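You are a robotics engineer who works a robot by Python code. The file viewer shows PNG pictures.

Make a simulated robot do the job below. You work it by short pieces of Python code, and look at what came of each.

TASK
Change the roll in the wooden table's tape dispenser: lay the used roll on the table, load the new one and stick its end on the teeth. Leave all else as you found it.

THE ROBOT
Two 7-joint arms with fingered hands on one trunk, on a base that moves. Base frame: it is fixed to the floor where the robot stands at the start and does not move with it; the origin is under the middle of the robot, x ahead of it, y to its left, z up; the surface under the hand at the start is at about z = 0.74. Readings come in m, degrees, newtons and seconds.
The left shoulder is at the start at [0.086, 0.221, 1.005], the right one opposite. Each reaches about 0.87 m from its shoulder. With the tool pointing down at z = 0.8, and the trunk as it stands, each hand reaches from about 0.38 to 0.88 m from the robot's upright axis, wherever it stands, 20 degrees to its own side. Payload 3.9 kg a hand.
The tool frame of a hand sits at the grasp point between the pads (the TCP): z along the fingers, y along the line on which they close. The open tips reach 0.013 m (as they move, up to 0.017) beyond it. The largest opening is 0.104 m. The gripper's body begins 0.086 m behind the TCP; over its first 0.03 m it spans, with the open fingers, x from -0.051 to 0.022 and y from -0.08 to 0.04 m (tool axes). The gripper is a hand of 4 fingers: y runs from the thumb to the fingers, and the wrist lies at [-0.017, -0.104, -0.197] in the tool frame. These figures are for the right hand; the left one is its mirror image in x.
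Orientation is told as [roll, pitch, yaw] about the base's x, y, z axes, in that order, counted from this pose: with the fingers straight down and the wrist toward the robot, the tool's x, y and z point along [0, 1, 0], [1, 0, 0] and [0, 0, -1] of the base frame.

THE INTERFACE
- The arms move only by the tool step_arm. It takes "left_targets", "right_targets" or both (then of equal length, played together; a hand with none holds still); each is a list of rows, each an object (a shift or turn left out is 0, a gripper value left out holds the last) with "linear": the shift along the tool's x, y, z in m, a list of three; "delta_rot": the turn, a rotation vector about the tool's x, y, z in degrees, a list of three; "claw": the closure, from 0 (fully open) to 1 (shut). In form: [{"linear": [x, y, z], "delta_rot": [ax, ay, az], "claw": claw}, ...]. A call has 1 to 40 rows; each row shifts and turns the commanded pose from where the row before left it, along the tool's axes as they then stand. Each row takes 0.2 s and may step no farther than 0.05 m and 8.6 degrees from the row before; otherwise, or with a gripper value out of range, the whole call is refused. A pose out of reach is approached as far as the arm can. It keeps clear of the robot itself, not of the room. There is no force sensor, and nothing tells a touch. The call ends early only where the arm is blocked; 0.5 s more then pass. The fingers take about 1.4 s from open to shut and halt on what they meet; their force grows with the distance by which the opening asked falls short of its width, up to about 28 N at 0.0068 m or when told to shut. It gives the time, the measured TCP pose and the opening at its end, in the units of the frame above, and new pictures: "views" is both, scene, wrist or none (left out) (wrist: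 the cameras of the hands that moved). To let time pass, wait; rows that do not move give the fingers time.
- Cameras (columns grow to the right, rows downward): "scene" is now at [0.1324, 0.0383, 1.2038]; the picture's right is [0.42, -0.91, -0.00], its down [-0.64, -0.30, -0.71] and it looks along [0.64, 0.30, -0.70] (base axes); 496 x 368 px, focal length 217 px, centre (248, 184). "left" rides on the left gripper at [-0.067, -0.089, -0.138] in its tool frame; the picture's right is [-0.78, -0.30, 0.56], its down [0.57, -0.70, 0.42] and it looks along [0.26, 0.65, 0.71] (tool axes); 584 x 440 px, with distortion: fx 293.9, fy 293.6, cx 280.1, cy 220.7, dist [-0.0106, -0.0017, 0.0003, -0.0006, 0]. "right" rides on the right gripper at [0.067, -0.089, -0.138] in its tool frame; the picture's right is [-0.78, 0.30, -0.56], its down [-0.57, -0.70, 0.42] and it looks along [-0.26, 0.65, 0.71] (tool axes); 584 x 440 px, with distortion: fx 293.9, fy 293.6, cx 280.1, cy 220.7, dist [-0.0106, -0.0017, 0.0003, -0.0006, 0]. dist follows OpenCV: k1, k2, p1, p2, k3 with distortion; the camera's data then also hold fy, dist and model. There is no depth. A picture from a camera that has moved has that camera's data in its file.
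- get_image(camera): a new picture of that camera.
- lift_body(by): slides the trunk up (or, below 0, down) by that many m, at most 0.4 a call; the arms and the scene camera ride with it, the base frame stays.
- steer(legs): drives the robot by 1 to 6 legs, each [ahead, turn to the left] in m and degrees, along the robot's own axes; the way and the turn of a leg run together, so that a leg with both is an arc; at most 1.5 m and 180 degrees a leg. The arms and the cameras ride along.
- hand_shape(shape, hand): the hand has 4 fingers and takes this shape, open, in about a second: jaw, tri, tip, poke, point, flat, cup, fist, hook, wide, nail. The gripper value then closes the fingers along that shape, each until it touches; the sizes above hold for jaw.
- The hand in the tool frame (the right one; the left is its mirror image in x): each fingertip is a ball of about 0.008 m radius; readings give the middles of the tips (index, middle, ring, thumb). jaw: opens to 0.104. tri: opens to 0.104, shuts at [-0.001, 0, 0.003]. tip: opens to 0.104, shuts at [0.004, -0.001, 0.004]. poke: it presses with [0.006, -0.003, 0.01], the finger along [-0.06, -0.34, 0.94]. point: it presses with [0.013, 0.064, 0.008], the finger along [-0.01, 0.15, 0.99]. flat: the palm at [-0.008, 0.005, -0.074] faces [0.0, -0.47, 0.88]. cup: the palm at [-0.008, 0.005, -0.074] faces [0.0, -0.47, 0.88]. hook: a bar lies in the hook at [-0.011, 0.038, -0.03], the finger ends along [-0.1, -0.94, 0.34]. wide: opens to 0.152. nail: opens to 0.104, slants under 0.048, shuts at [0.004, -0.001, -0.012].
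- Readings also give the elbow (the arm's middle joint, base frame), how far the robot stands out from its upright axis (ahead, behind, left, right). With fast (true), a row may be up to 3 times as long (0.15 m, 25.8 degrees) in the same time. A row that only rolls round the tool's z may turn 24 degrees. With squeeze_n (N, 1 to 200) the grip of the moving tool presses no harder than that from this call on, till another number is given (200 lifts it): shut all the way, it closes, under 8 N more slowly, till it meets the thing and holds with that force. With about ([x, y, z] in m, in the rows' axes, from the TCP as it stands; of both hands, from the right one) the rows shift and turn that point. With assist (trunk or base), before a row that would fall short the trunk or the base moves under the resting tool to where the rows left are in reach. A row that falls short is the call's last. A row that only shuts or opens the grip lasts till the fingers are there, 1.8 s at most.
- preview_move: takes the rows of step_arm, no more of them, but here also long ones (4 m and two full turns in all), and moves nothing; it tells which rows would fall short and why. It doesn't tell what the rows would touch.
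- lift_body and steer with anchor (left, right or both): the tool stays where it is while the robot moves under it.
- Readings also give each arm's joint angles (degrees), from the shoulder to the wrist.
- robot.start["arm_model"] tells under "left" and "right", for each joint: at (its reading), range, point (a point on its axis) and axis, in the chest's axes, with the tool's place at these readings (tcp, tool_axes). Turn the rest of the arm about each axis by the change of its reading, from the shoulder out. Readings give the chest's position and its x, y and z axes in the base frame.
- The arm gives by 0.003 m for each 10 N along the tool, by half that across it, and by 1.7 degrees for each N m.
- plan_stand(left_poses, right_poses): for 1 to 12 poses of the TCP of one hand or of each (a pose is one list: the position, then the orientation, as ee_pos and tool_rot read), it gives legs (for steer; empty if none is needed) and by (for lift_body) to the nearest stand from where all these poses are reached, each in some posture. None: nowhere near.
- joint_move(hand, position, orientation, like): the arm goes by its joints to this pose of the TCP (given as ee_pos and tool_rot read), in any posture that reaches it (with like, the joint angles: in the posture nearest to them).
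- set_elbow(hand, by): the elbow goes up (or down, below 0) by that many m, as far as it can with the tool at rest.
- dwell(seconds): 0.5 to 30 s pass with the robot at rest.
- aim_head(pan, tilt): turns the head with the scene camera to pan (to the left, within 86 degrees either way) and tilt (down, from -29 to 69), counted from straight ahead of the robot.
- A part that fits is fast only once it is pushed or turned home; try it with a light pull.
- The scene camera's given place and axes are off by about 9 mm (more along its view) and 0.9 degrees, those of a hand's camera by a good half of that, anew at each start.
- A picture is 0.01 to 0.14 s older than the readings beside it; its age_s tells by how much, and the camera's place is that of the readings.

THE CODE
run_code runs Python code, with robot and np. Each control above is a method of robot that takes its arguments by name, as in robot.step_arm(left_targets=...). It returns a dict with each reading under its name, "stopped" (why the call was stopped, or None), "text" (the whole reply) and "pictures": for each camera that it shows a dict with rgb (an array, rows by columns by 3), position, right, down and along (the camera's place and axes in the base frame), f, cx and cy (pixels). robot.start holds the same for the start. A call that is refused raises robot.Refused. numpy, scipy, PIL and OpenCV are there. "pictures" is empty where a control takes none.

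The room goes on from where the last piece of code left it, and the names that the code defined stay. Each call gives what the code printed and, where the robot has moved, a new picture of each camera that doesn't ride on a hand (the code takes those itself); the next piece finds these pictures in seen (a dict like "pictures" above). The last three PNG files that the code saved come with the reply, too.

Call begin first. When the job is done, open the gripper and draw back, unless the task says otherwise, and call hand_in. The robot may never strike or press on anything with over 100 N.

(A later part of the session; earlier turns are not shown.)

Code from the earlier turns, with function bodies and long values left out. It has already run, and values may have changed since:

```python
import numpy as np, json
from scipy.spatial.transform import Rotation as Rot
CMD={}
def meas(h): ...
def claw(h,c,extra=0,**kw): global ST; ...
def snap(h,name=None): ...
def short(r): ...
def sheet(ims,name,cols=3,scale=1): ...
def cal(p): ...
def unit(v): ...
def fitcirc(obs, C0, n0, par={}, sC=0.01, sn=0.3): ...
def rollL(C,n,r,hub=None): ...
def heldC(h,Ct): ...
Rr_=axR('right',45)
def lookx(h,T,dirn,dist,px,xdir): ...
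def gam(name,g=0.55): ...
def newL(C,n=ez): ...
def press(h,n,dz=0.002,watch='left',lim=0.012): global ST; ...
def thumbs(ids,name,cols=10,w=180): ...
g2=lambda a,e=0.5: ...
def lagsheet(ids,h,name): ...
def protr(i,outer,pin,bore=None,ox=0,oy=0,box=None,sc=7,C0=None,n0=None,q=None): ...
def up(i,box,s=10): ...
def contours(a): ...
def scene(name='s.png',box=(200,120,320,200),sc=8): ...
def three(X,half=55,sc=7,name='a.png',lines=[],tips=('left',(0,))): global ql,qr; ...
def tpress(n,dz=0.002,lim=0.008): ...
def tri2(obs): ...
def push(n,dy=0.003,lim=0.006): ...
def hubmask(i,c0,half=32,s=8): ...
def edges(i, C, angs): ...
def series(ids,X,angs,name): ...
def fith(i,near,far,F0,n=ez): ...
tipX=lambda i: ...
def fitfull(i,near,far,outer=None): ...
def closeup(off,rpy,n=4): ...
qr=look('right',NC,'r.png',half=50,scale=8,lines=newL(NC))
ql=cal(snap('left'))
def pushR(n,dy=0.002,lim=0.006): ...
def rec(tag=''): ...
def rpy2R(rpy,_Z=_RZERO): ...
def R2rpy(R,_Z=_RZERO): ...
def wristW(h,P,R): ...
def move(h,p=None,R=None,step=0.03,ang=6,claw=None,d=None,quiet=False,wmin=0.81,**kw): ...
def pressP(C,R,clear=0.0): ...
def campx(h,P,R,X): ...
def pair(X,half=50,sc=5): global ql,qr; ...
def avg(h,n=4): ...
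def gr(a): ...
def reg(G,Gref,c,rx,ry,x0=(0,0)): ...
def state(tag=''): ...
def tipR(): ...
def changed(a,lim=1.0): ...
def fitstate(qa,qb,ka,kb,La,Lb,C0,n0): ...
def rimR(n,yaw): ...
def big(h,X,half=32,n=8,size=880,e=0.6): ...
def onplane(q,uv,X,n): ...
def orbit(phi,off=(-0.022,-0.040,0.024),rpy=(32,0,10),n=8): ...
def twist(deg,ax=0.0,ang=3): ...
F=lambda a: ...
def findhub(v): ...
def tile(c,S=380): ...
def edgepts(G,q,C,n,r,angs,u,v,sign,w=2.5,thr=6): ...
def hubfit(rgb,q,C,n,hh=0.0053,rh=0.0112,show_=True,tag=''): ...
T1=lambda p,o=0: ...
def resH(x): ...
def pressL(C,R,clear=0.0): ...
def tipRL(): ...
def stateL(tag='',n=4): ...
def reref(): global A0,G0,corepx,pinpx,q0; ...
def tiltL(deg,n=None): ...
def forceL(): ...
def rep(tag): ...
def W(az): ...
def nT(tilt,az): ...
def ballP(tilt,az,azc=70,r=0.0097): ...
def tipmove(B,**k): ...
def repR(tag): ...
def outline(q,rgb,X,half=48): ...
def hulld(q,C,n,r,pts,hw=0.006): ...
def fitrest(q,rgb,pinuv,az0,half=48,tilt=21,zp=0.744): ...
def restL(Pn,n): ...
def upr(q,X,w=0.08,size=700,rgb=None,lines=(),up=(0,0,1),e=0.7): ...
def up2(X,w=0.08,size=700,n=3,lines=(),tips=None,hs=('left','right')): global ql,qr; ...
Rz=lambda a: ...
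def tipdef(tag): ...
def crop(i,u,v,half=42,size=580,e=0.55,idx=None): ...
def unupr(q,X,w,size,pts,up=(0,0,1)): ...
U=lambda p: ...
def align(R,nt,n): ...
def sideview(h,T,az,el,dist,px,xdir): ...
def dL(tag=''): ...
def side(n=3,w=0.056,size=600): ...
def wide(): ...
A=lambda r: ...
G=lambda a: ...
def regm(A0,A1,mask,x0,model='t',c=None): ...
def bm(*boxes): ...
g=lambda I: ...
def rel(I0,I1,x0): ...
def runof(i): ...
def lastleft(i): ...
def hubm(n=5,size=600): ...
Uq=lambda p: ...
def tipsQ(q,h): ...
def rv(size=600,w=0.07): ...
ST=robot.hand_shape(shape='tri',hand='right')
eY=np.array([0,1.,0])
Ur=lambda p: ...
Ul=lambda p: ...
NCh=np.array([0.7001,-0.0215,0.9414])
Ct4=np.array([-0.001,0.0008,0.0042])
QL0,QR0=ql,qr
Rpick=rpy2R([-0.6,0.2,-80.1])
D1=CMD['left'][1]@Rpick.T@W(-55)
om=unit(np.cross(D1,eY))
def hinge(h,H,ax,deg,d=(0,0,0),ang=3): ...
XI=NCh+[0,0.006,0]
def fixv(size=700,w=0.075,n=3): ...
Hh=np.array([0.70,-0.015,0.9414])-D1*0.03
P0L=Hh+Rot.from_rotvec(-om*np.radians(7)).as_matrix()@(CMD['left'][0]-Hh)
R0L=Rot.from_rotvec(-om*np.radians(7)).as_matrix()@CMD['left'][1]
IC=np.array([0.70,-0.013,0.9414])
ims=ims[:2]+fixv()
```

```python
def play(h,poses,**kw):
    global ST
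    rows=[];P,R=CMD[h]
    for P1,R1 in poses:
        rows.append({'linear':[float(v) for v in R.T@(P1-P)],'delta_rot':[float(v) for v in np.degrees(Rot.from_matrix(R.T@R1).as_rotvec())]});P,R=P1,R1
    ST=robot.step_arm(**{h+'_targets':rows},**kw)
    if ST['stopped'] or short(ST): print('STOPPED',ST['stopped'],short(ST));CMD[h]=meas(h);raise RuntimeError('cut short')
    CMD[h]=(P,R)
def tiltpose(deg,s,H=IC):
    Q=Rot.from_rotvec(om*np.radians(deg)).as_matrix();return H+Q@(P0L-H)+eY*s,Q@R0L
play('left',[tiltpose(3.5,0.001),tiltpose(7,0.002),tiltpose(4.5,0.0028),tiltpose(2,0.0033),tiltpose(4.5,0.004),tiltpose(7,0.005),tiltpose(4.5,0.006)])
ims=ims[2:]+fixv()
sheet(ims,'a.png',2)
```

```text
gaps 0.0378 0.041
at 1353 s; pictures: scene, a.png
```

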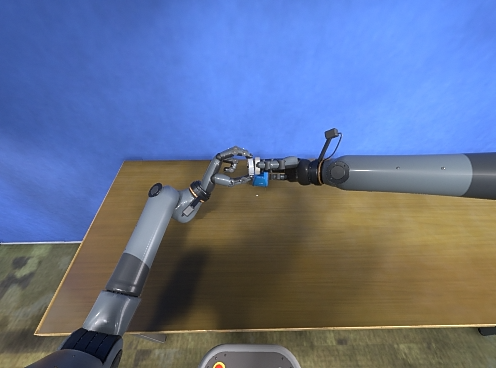

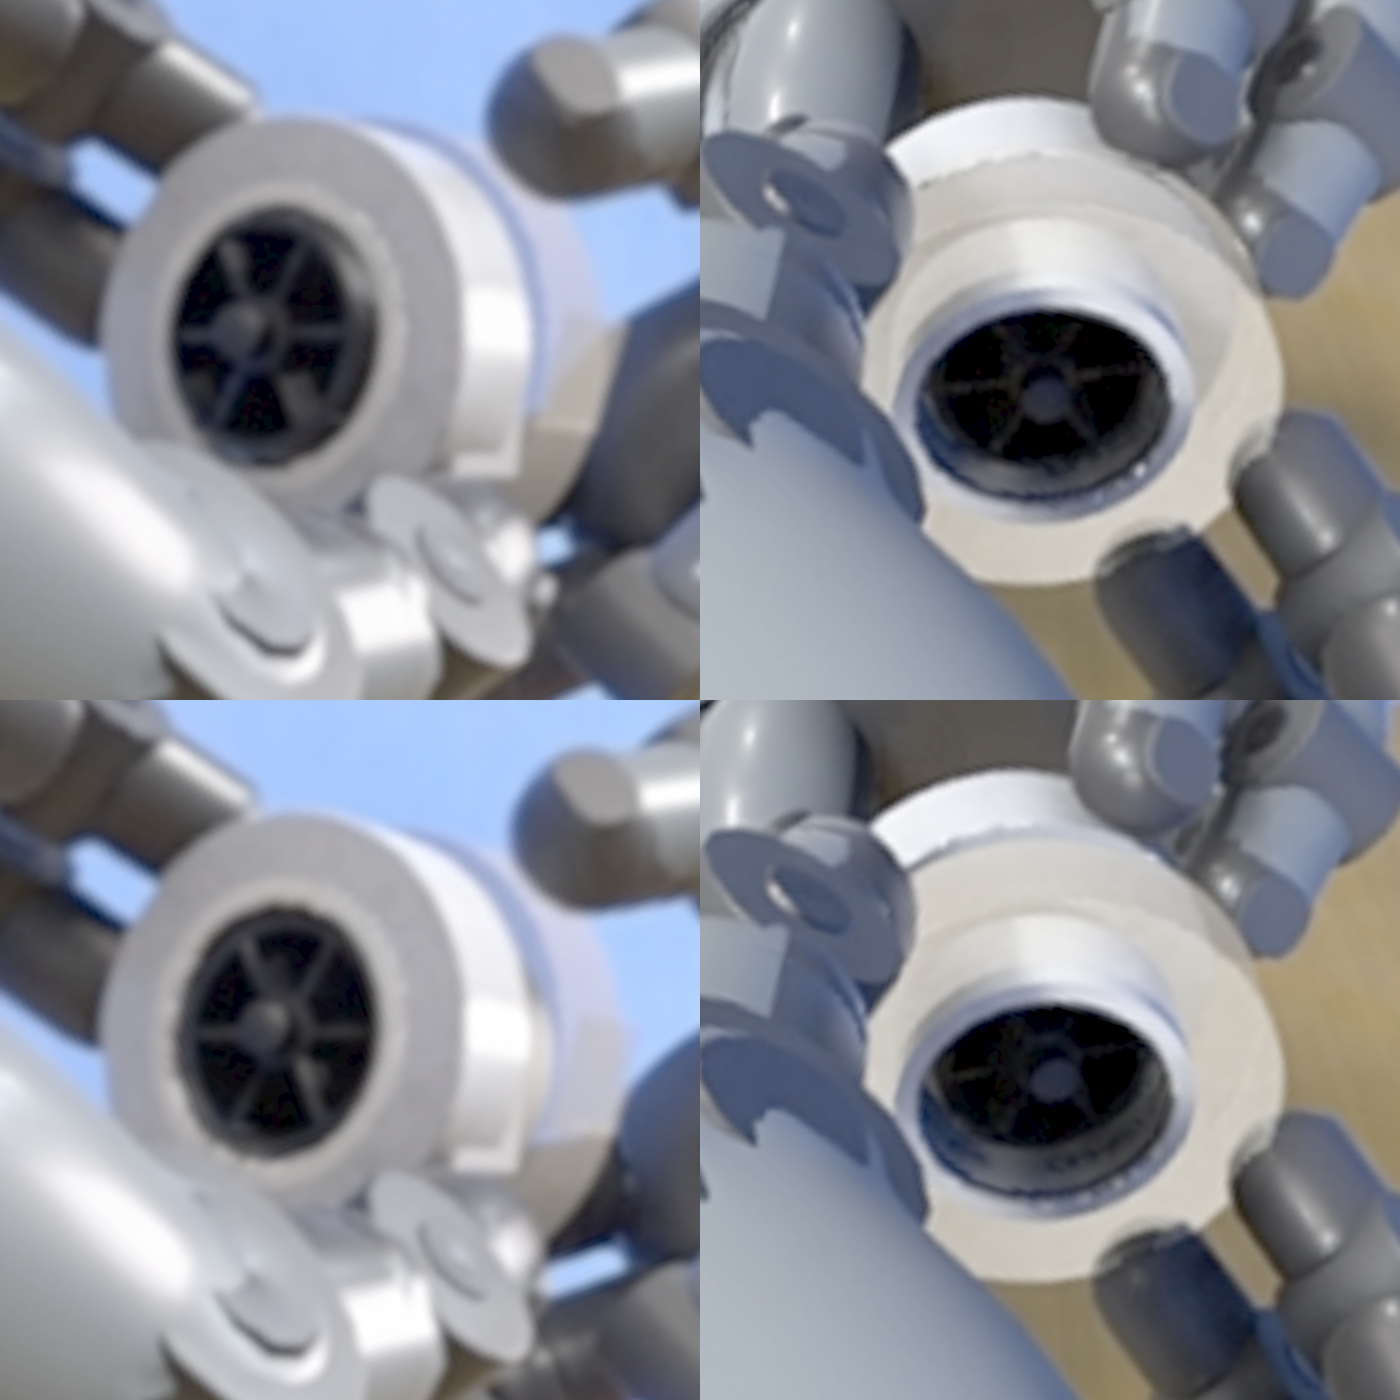

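```python
play('left',[tiltpose(6.5,0.007),tiltpose(4,0.008),tiltpose(6.5,0.0092),tiltpose(4,0.0105),tiltpose(4,0.012)])
ims=fixv()
play('left',[tiltpose(3,0.016),tiltpose(1,0.022),tiltpose(0,0.030),tiltpose(0,0.040)])
ims+=fixv(w=0.10)
sheet(ims,'a.png',2)
```

```text
gaps 0.037 0.041
gaps 0.037 0.041
at 1355 s; pictures: scene, a.png
```

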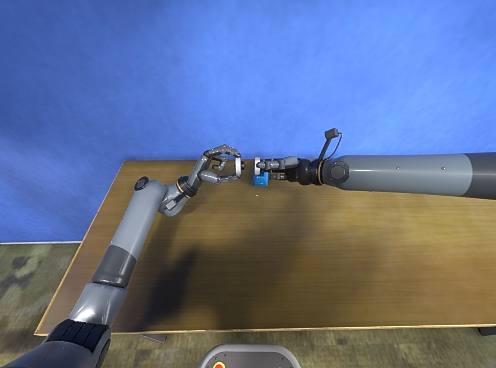

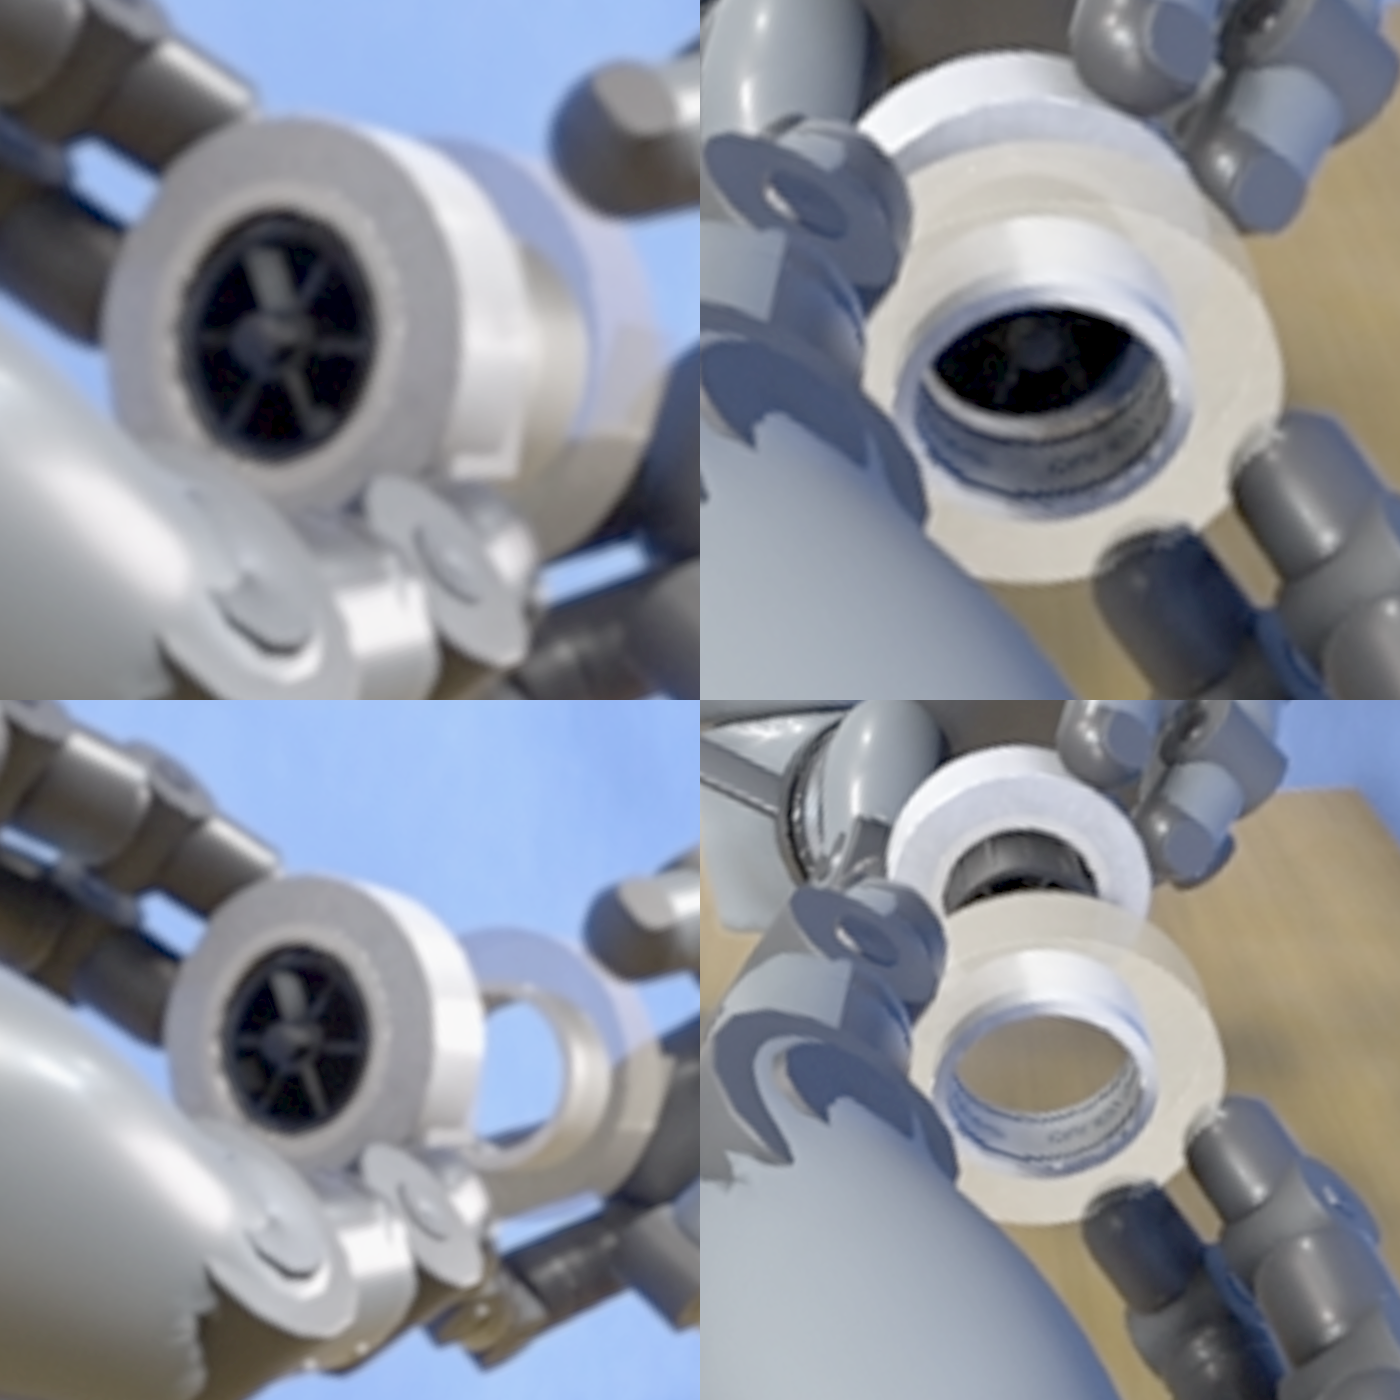

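```python
move('right',d=[0,-0.11,0],step=0.025)
move('right',[0.65,-0.18,0.88],[45,20,15],step=0.03,ang=7,quiet=True)
Rv=rpy2R([0,0,30]);NCp=np.array([0.62,-0.19,0.7478])
move('right',NCp+[0,0,0.04]-Rv@Ct4,Rv,step=0.03,ang=7)
a,q=avg('right',2);C=q['P']+q['R']@Ct4
sheet([upr(q,C,0.08,900,a,newL(C))]+fixv(900,0.10)[:1],'a.png',2)
```

```text
right pos [ 0.6982 -0.1344  0.9429] rpy [89.7 44.9  0. ] gap 0.0409 err mm [-0.7  1.7 -0.7] deg 0.32 q [41.5, 80.6, -54.0, 111.3, 136.6, -24.6, 66.0] elbow [0.3262, -0.4893, 1.1344] chest z 1.1525 
right pos [ 0.6187 -0.189   0.79  ] rpy [ 0.   0.1 30. ] gap 0.0423 err mm [-0.1  0.5 -2. ] deg 0.1 q [36.0, 80.2, -70.2, 127.2, 32.1, -36.7, 50.3] elbow [0.308, -0.4916, 1.112] chest z 1.1529 
gaps 0.0381 0.0423
at 1361 s; pictures: scene, a.png
```

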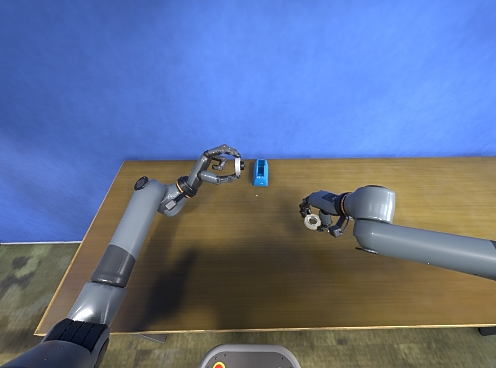

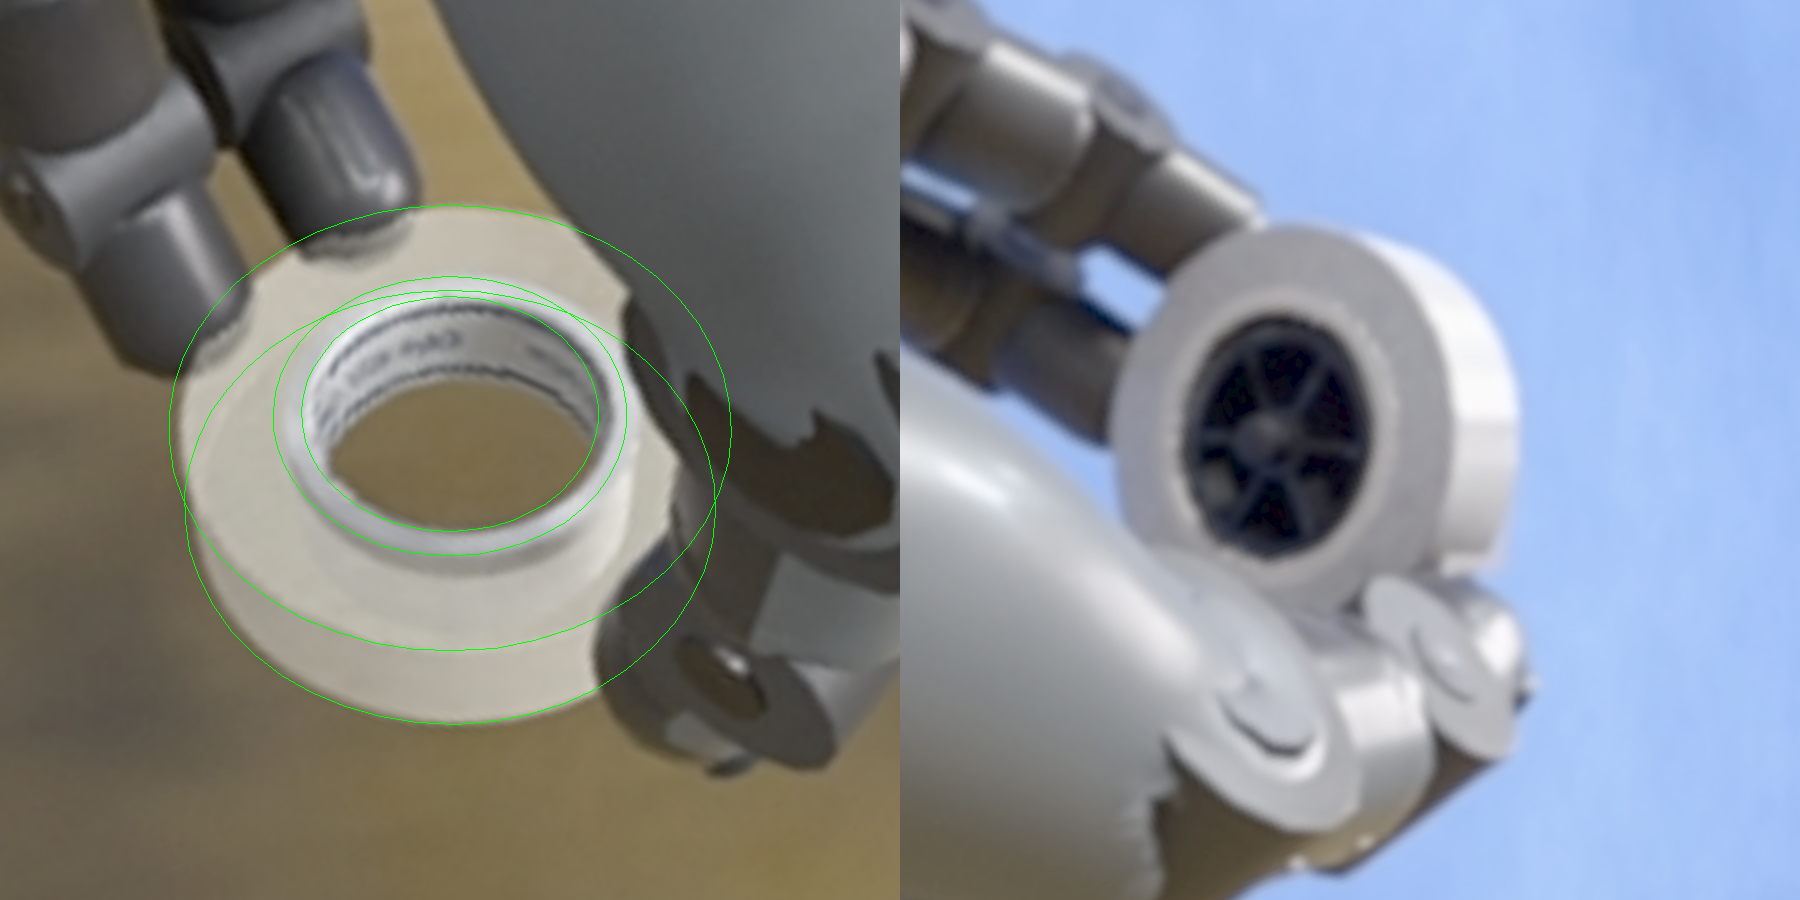

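```python
move('right',[CMD['right'][0][0],CMD['right'][0][1],0.7565],step=0.01)
claw('right',0.42,1)
move('right',d=[0,0,0.04],step=0.015,quiet=True)
a,q=avg('right',3);ims=[upr(q,NCp,0.08,900,a,newL(NCp))];QN=q
move('right',[0.65,-0.18,0.88],[45,20,15],step=0.03,ang=7,quiet=True)
UCh=np.array([0.700,0.031,0.9414])
move('right',UCh+[0,-0.11,0],Rr_,step=0.03,ang=7)
claw('right',0.6,0)
move('right',UCh+[0,-0.065,0],step=0.02)
a,q=avg('right',6);ims.append(upr(q,UCh+[0,-0.008,0],0.08,900,a,e=0.5))
sheet(ims,'a.png',2)
```

```text
right pos [ 0.6198 -0.189   0.7536] rpy [ 0.1  0.2 30. ] gap 0.042 err mm [ 1.   0.5 -2.9] deg 0.22 q [32.7, 75.7, -70.9, 121.9, 27.3, -34.7, 50.7] elbow [0.3096, -0.4852, 1.0891] chest z 1.1529 
right gap 0.0601 tips [[0.0097, 0.0383, 0.0034], [-0.0115, 0.0381, 0.0039], [-0.0298, -0.007, -0.0546], [-0.0001, -0.0392, 0.0028]] None
right pos [ 0.7003 -0.0782  0.9415] rpy [90.2 45.   0.1] gap 0.0599 err mm [0.3 0.8 0.1] deg 0.15 q [53.3, 76.7, -67.9, 115.2, 125.5, -14.4, 79.5] elbow [0.3561, -0.476, 1.1412] chest z 1.1529 
right gap 0.0402 tips [[0.0096, 0.0282, 0.004], [-0.0106, 0.0263, 0.0041], [-0.0298, -0.007, -0.0546], [0.0004, -0.0286, 0.0031]] None
right pos [ 0.7008 -0.0346  0.9411] rpy [90.  44.8  0.1] gap 0.0414 err mm [ 0.8 -0.6 -0.3] deg 0.22 q [70.0, 72.7, -87.6, 116.9, 116.9, -3.2, 92.6] elbow [0.3944, -0.4498, 1.1712] chest z 1.1529
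at 1372 s; pictures: scene, a.png
```

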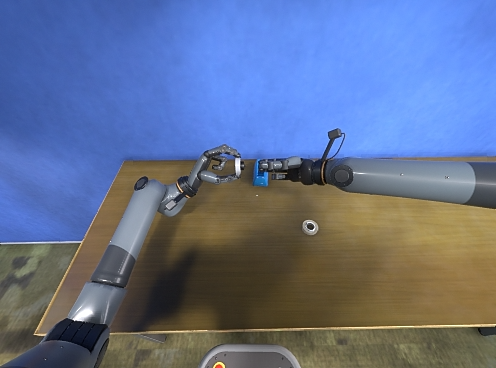

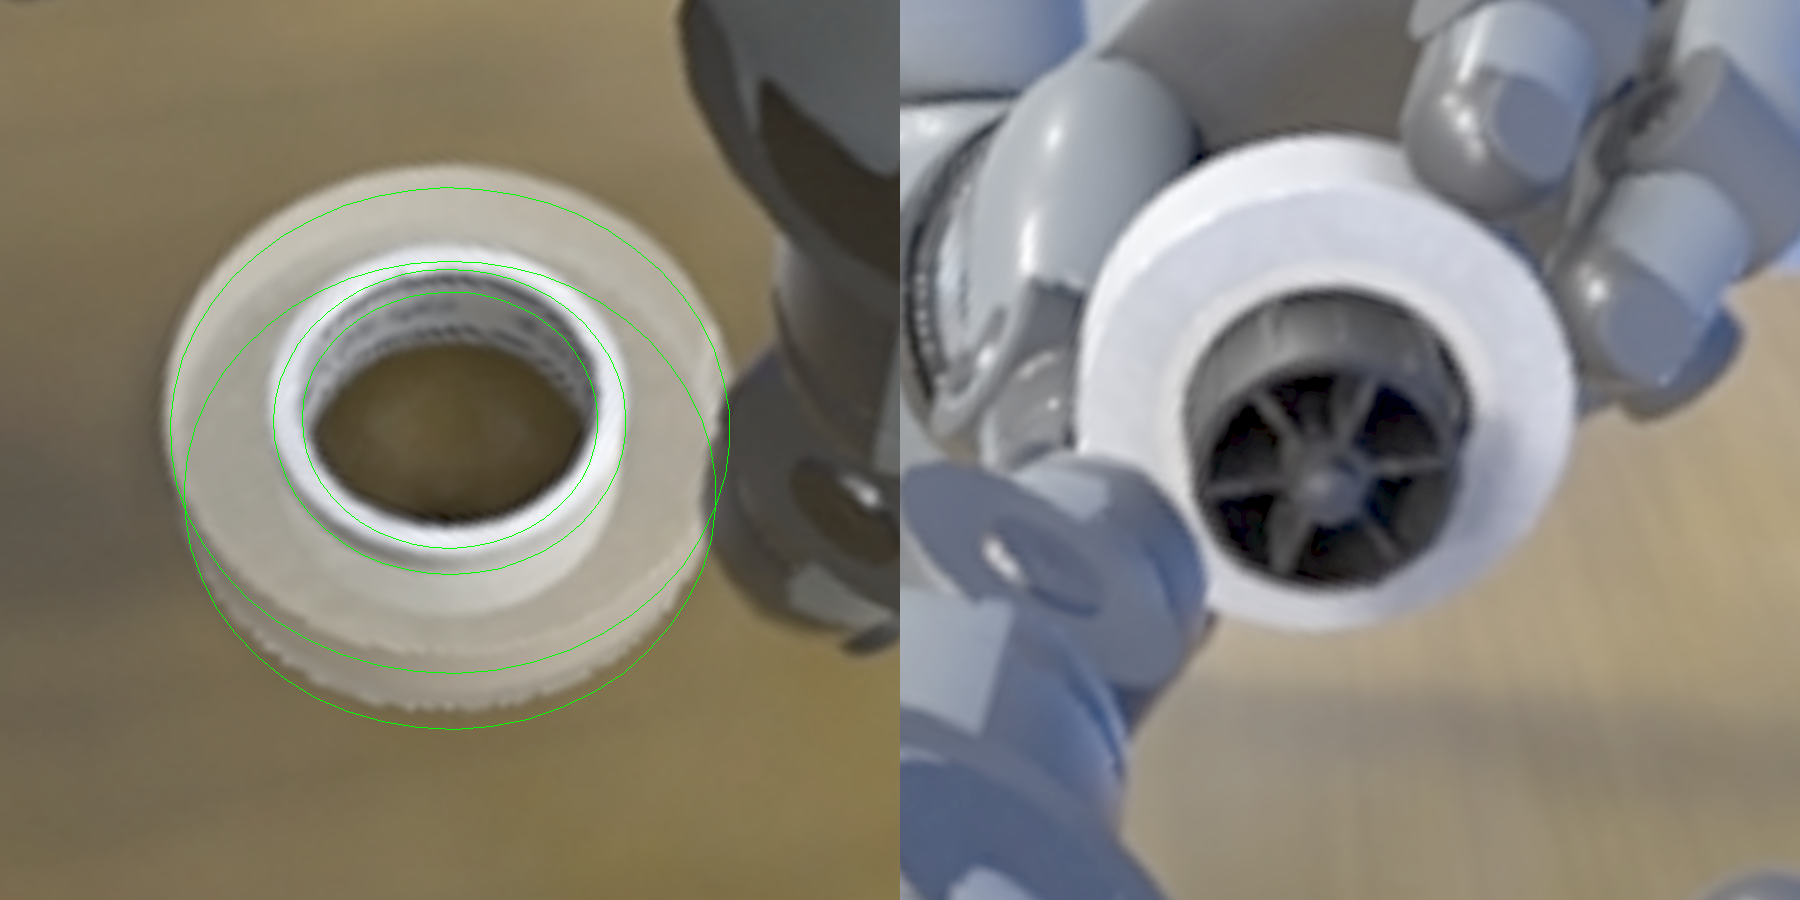

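```python
move('right',d=[0,-0.075,0],step=0.025)
move('left',d=[0,-0.09,0],step=0.025)
UCh=UCh+[0,-0.09,0];XI=UCh+[0,-0.008,0]
a,q=avg('right',8)
sheet([upr(q,XI,0.07,1100,a,e=0.5)],'a.png',1)
```

```text
right pos [ 0.6995 -0.109   0.9408] rpy [89.8 45.  -0.2] gap 0.0414 err mm [-0.5  0.  -0.6] deg 0.15 q [44.4, 78.3, -57.8, 113.8, 128.6, -20.2, 74.1] elbow [0.3346, -0.4813, 1.1268] chest z 1.1529 
left pos [ 0.6986 -0.0516  0.9414] rpy [-89.6 -44.4  -0.4] gap 0.0377 err mm [ 2.4 -3.7 -2.6] deg 0.67 q [15.0, 10.7, -12.6, 87.9, 129.5, -45.7, -49.7] elbow [0.3109, 0.2637, 0.883] chest z 1.1533
at 1374 s; pictures: scene, a.png
```

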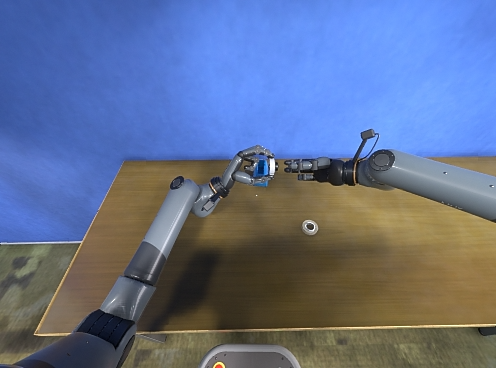

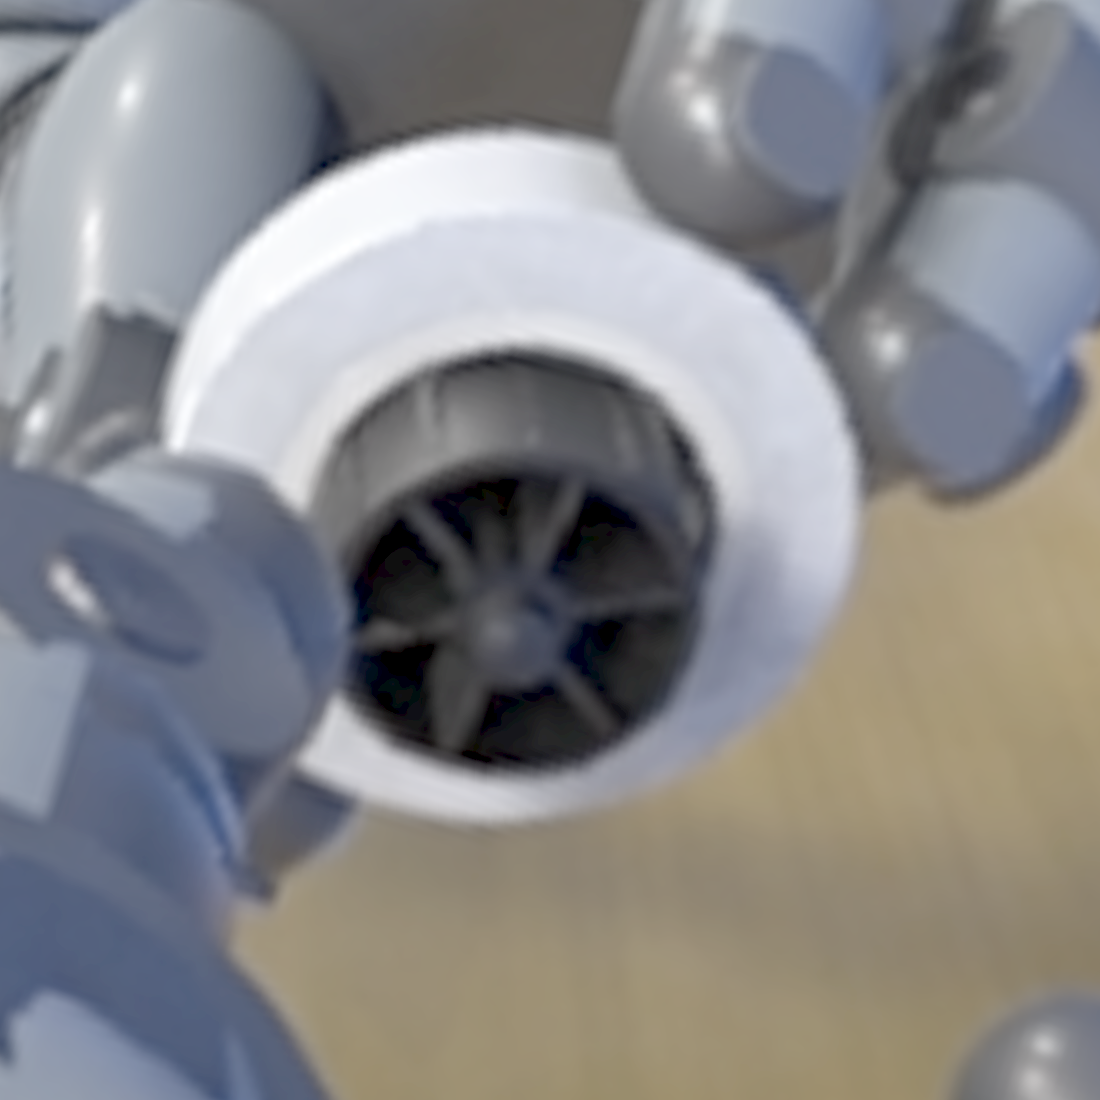

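```python
U=lambda p:unupr(q,XI,0.07,1100,p)
Cu,nu,pp=fitcirc([(q,U([[190,430],[240,335],[350,250],[470,213],[600,215],[740,270],[830,370],[862,490],[830,630],[740,740],[620,805],[490,826],[380,808]]),0.006,0.0223),
 (q,U([[165,400],[200,300],[290,198],[400,143],[510,127],[600,143]]),-0.006,0.0223),
 (q,U([[318,490],[360,410],[440,360],[520,347],[610,368],[685,430],[718,510]]),0.006,0.0128),
 (q,U([[350,705],[420,757],[500,773],[590,755],[660,705],[700,630]]),'h',0.0115),
 (q,U([[360,575],[400,510],[480,478],[560,478],[640,515],[682,580]]),'h',0.0100)],UCh,-eY,par={'h':0.017},sC=0.005,sn=0.1)
print('protrusion',pp['h']-0.006,'err',q['P']-CMD['right'][0])
```

```text
C [ 0.6975 -0.0618  0.9433] n [ 0.0044 -0.9999 -0.0101] {'h': 0.0161} rms px 0.47 sd mm [0.1 0.7 0.4] deg [0.5 0.7]
protrusion 0.010080270289395102 err [-0.0001 -0.0002 -0.0005]
at 1374 s; pictures: none, as the robot has not moved
```

```python
hinge2=lambda h,H,ax,deg:move(h,H+Rot.from_rotvec(ax*np.radians(deg)).as_matrix()@(CMD[h][0]-H),Rot.from_rotvec(ax*np.radians(deg)).as_matrix()@CMD[h][1],step=0.02,ang=6)
hinge2('left',np.array([0.6975,-0.0618,0.9433])-np.array([0.0024,0,-0.0026]),eY,35)
D1=Rot.from_rotvec(eY*np.radians(35)).as_matrix()@D1;om=unit(np.cross(D1,eY));print(D1)
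ST=robot.hand_shape(shape='nail',hand='right');claw('right',0.66,2,squeeze_n=200)
Rn=rpy2R([90,15,0]);HE=Cu+nu*0.0161
move('right',HE+[0,-0.025,0]-Rn@np.array([0.0045,-0.001,0]),Rn,step=0.015,ang=6)
XI=HE.copy()
sheet(up2(XI,0.09,900,n=4,lines=rollL(Cu,nu,0.0223,[0.0161]),tips=('right',(0,3))),'a.png',2)
```

```text
left pos [ 0.699  -0.0501  0.9396] rpy [-89.8  -9.6   0. ] gap 0.0371 err mm [ 4.  -2.2 -4.1] deg 0.45 q [24.2, 40.1, -39.1, 105.7, 130.9, -6.2, -1.5] elbow [0.3414, 0.3854, 0.9514] chest z 1.1526 
[ 0.9655  0.0076 -0.2604]
right gap 0.0352 tips [[0.0091, 0.0236, -0.0122], [-0.0111, -0.0036, -0.0461], [-0.0298, -0.007, -0.0546], [0.0016, -0.0256, -0.0129]] None
right pos [ 0.6973 -0.1026  0.9376] rpy [90.1 14.7  0.1] gap 0.0352 err mm [-0.   0.3 -0.9] deg 0.32 q [19.3, 64.5, -32.9, 111.6, 130.8, -16.4, 33.3] elbow [0.2997, -0.4703, 1.0364] chest z 1.1517
at 1380 s; pictures: scene, a.png
```

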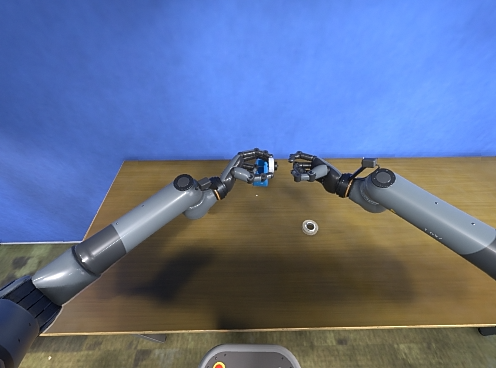

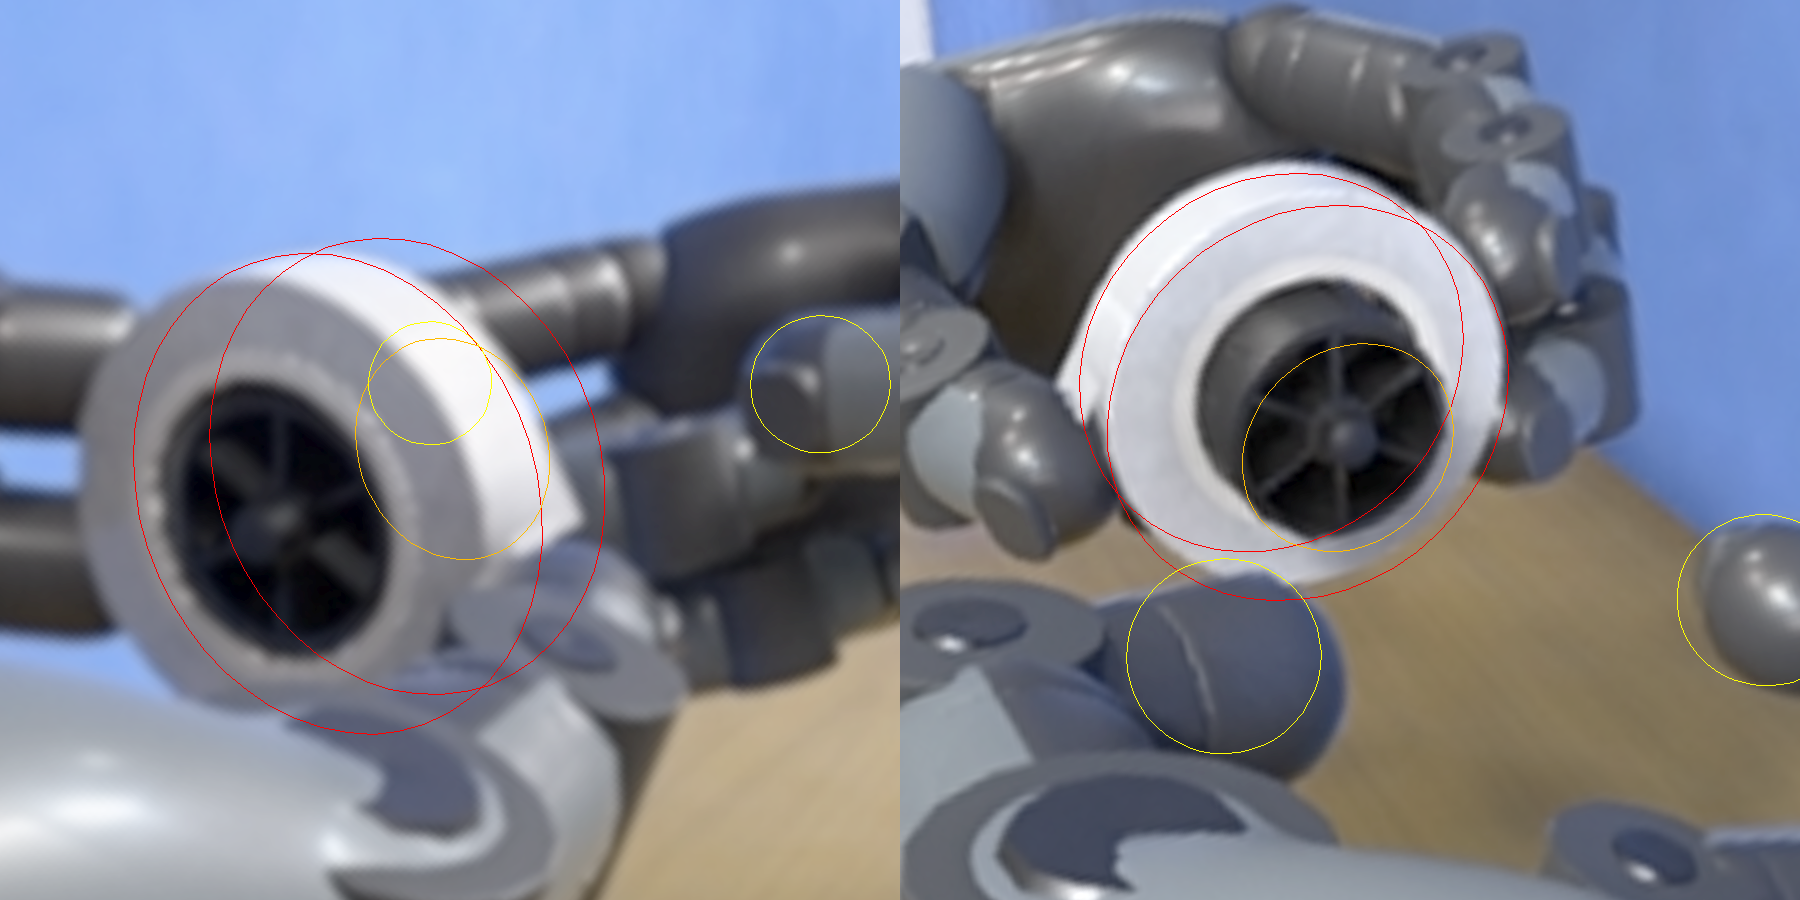

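```python
move('right',d=[0,-0.015,0],quiet=True)
ST=robot.hand_shape(shape='tri',hand='right');claw('right',0.68,2,squeeze_n=8)
Cu=Cu+[0.0,0.0012,0.001];FC=Cu+nu*0.006
CtH=np.array([-0.0013,0.0012,0.0131]);erR=np.array([0,0.0002,-0.0007])
move('right',FC-Rn@CtH-erR+[0,-0.003,0],step=0.008)
XI=Cu+nu*0.012
sheet(up2(XI,0.08,900,n=4,lines=rollL(Cu,nu,0.0223,[0.0161])),'a.png',2)
scene('b.png',(225,140,325,200),12)
```

```text
right gap 0.0331 tips [[0.0088, 0.0238, 0.0035], [-0.0108, 0.0244, 0.0031], [-0.0298, -0.007, -0.0546], [0.0, -0.0262, 0.0029]] None
right pos [ 0.6955 -0.0827  0.9454] rpy [90.  15.   0.2] gap 0.0327 err mm [-1.2  0.2 -1.1] deg 0.2 q [23.8, 65.9, -38.3, 113.8, 128.5, -11.7, 37.8] elbow [0.3103, -0.473, 1.0466] chest z 1.1516
at 1386 s; pictures: scene, a.png, b.png
```

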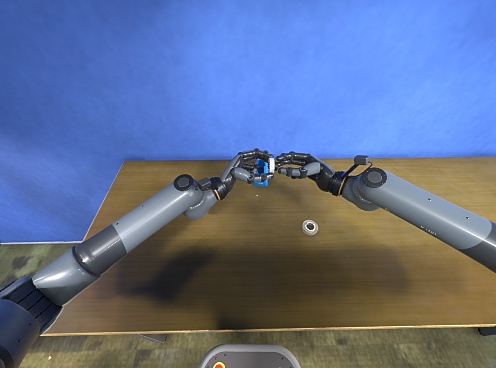

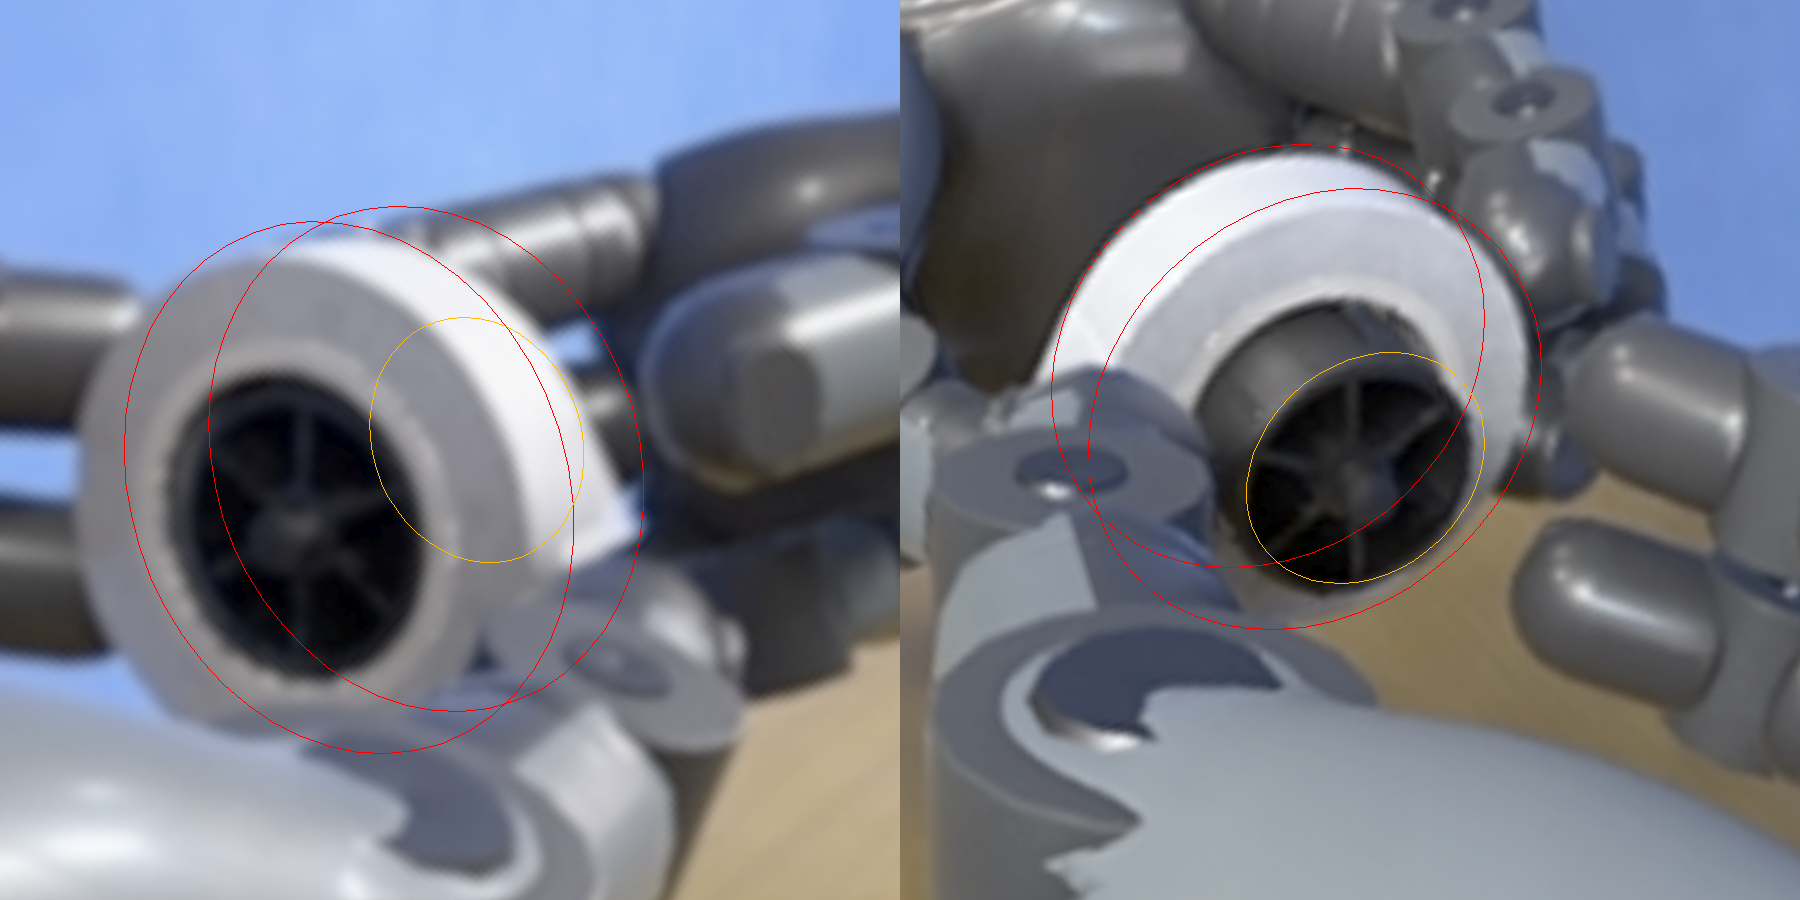

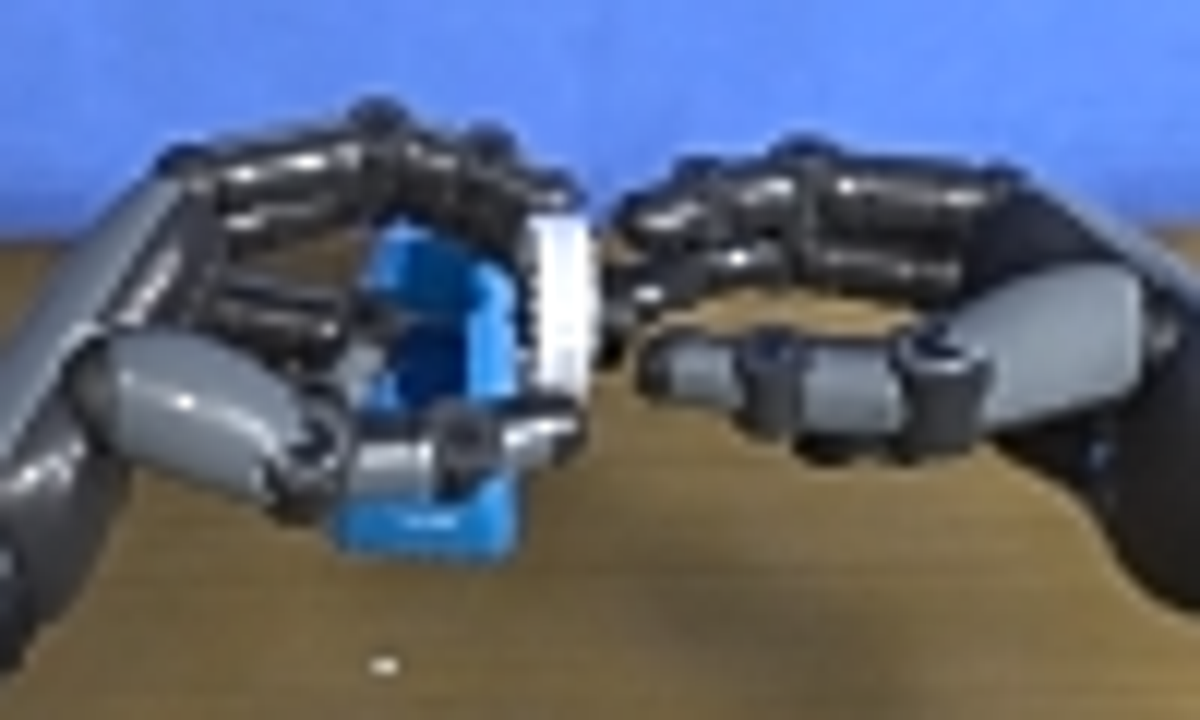

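```python
move('right',d=[-0.0005,0.0038,-0.0012],step=0.003,quiet=True)
claw('right',0.75,1)
claw('right',1.0,1,squeeze_n=8)
ims=up2(XI,0.07,800,n=3);QL0,QR0=ql,qr
sheet(ims,'a.png',2)
```

```text
right gap 0.0265 tips [[0.0092, 0.022, 0.0035], [-0.0107, 0.0211, 0.0044], [-0.0298, -0.007, -0.0546], [0.0001, -0.0213, 0.002]] None
right gap 0.0152 tips [[0.0076, 0.0128, 0.0032], [-0.0106, 0.0141, 0.0041], [-0.0303, -0.0065, -0.0565], [0.0018, -0.0133, 0.0023]] None
at 1389 s; pictures: scene, a.png
```

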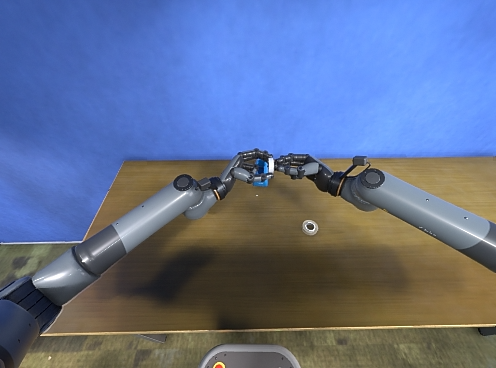

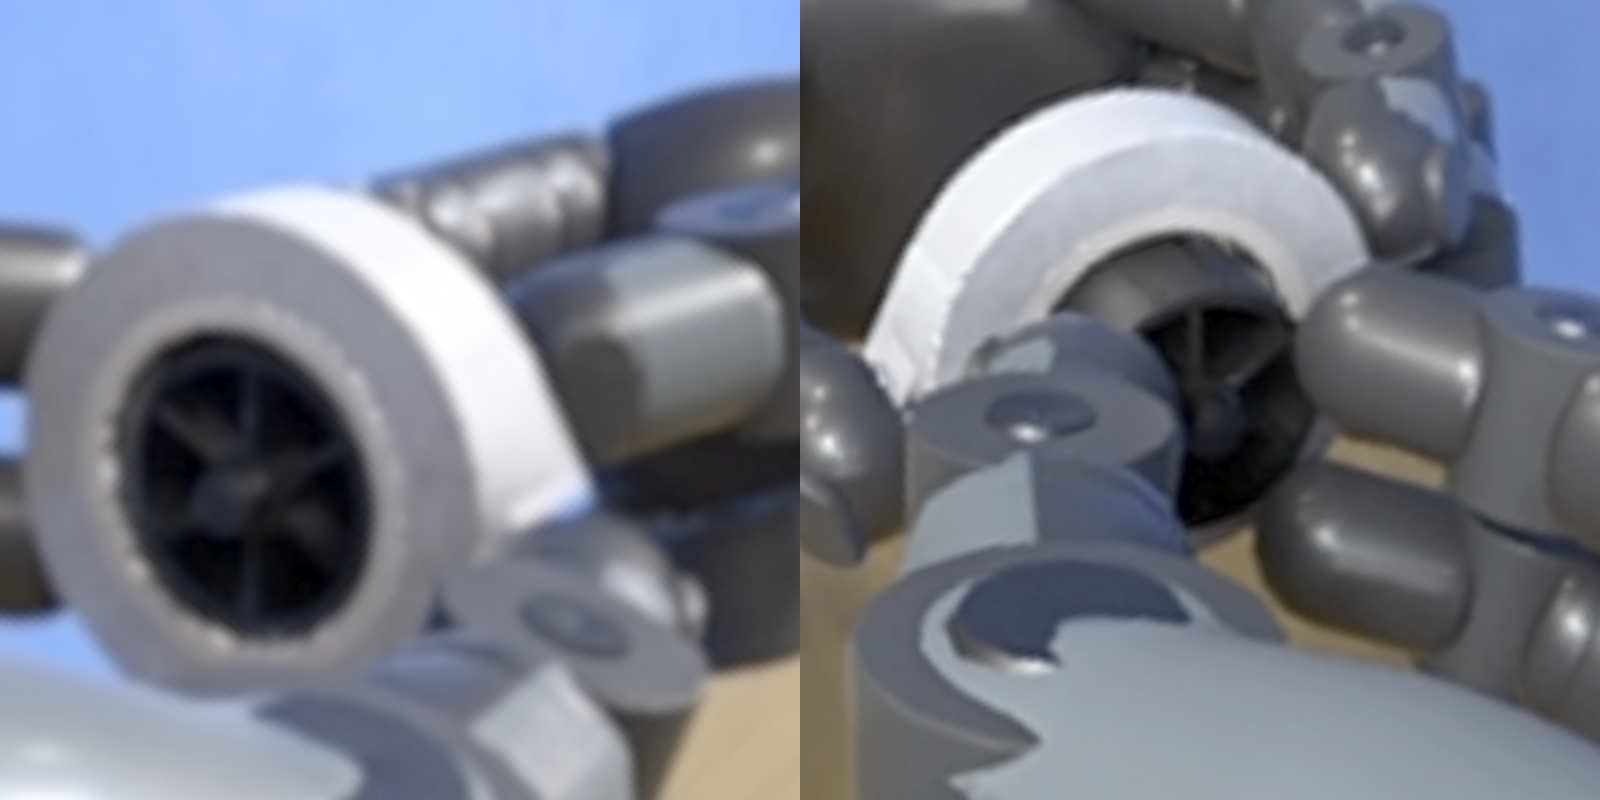

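```python
claw('right',0.74,1)
e0=cal(snap('right'))['P']-CMD['right'][0]
move('right',d=[0,0.0028,0],step=0.003,quiet=True)
e1=cal(snap('right'))['P']-CMD['right'][0]
claw('right',1.0,1,squeeze_n=8)
e2=cal(snap('right'))['P']-CMD['right'][0];print(e0,e1,e2)
sheet(fixv(800,0.07),'a.png',2)
```

```text
right gap 0.0274 tips [[0.0081, 0.0219, 0.0038], [-0.0107, 0.0208, 0.0039], [-0.0298, -0.0067, -0.0542], [0.0, -0.0232, 0.0034]] None
right gap 0.0184 tips [[0.0085, 0.0175, 0.0037], [-0.0107, 0.0168, 0.0042], [-0.0299, -0.0068, -0.0599], [0.0, -0.0164, 0.0023]] None
[-0.      0.0004 -0.0006] [ 0.0003  0.0003 -0.0002] [ 0.0002  0.0001 -0.0001]
gaps 0.0365 0.0184
at 1392 s; pictures: scene, a.png
```

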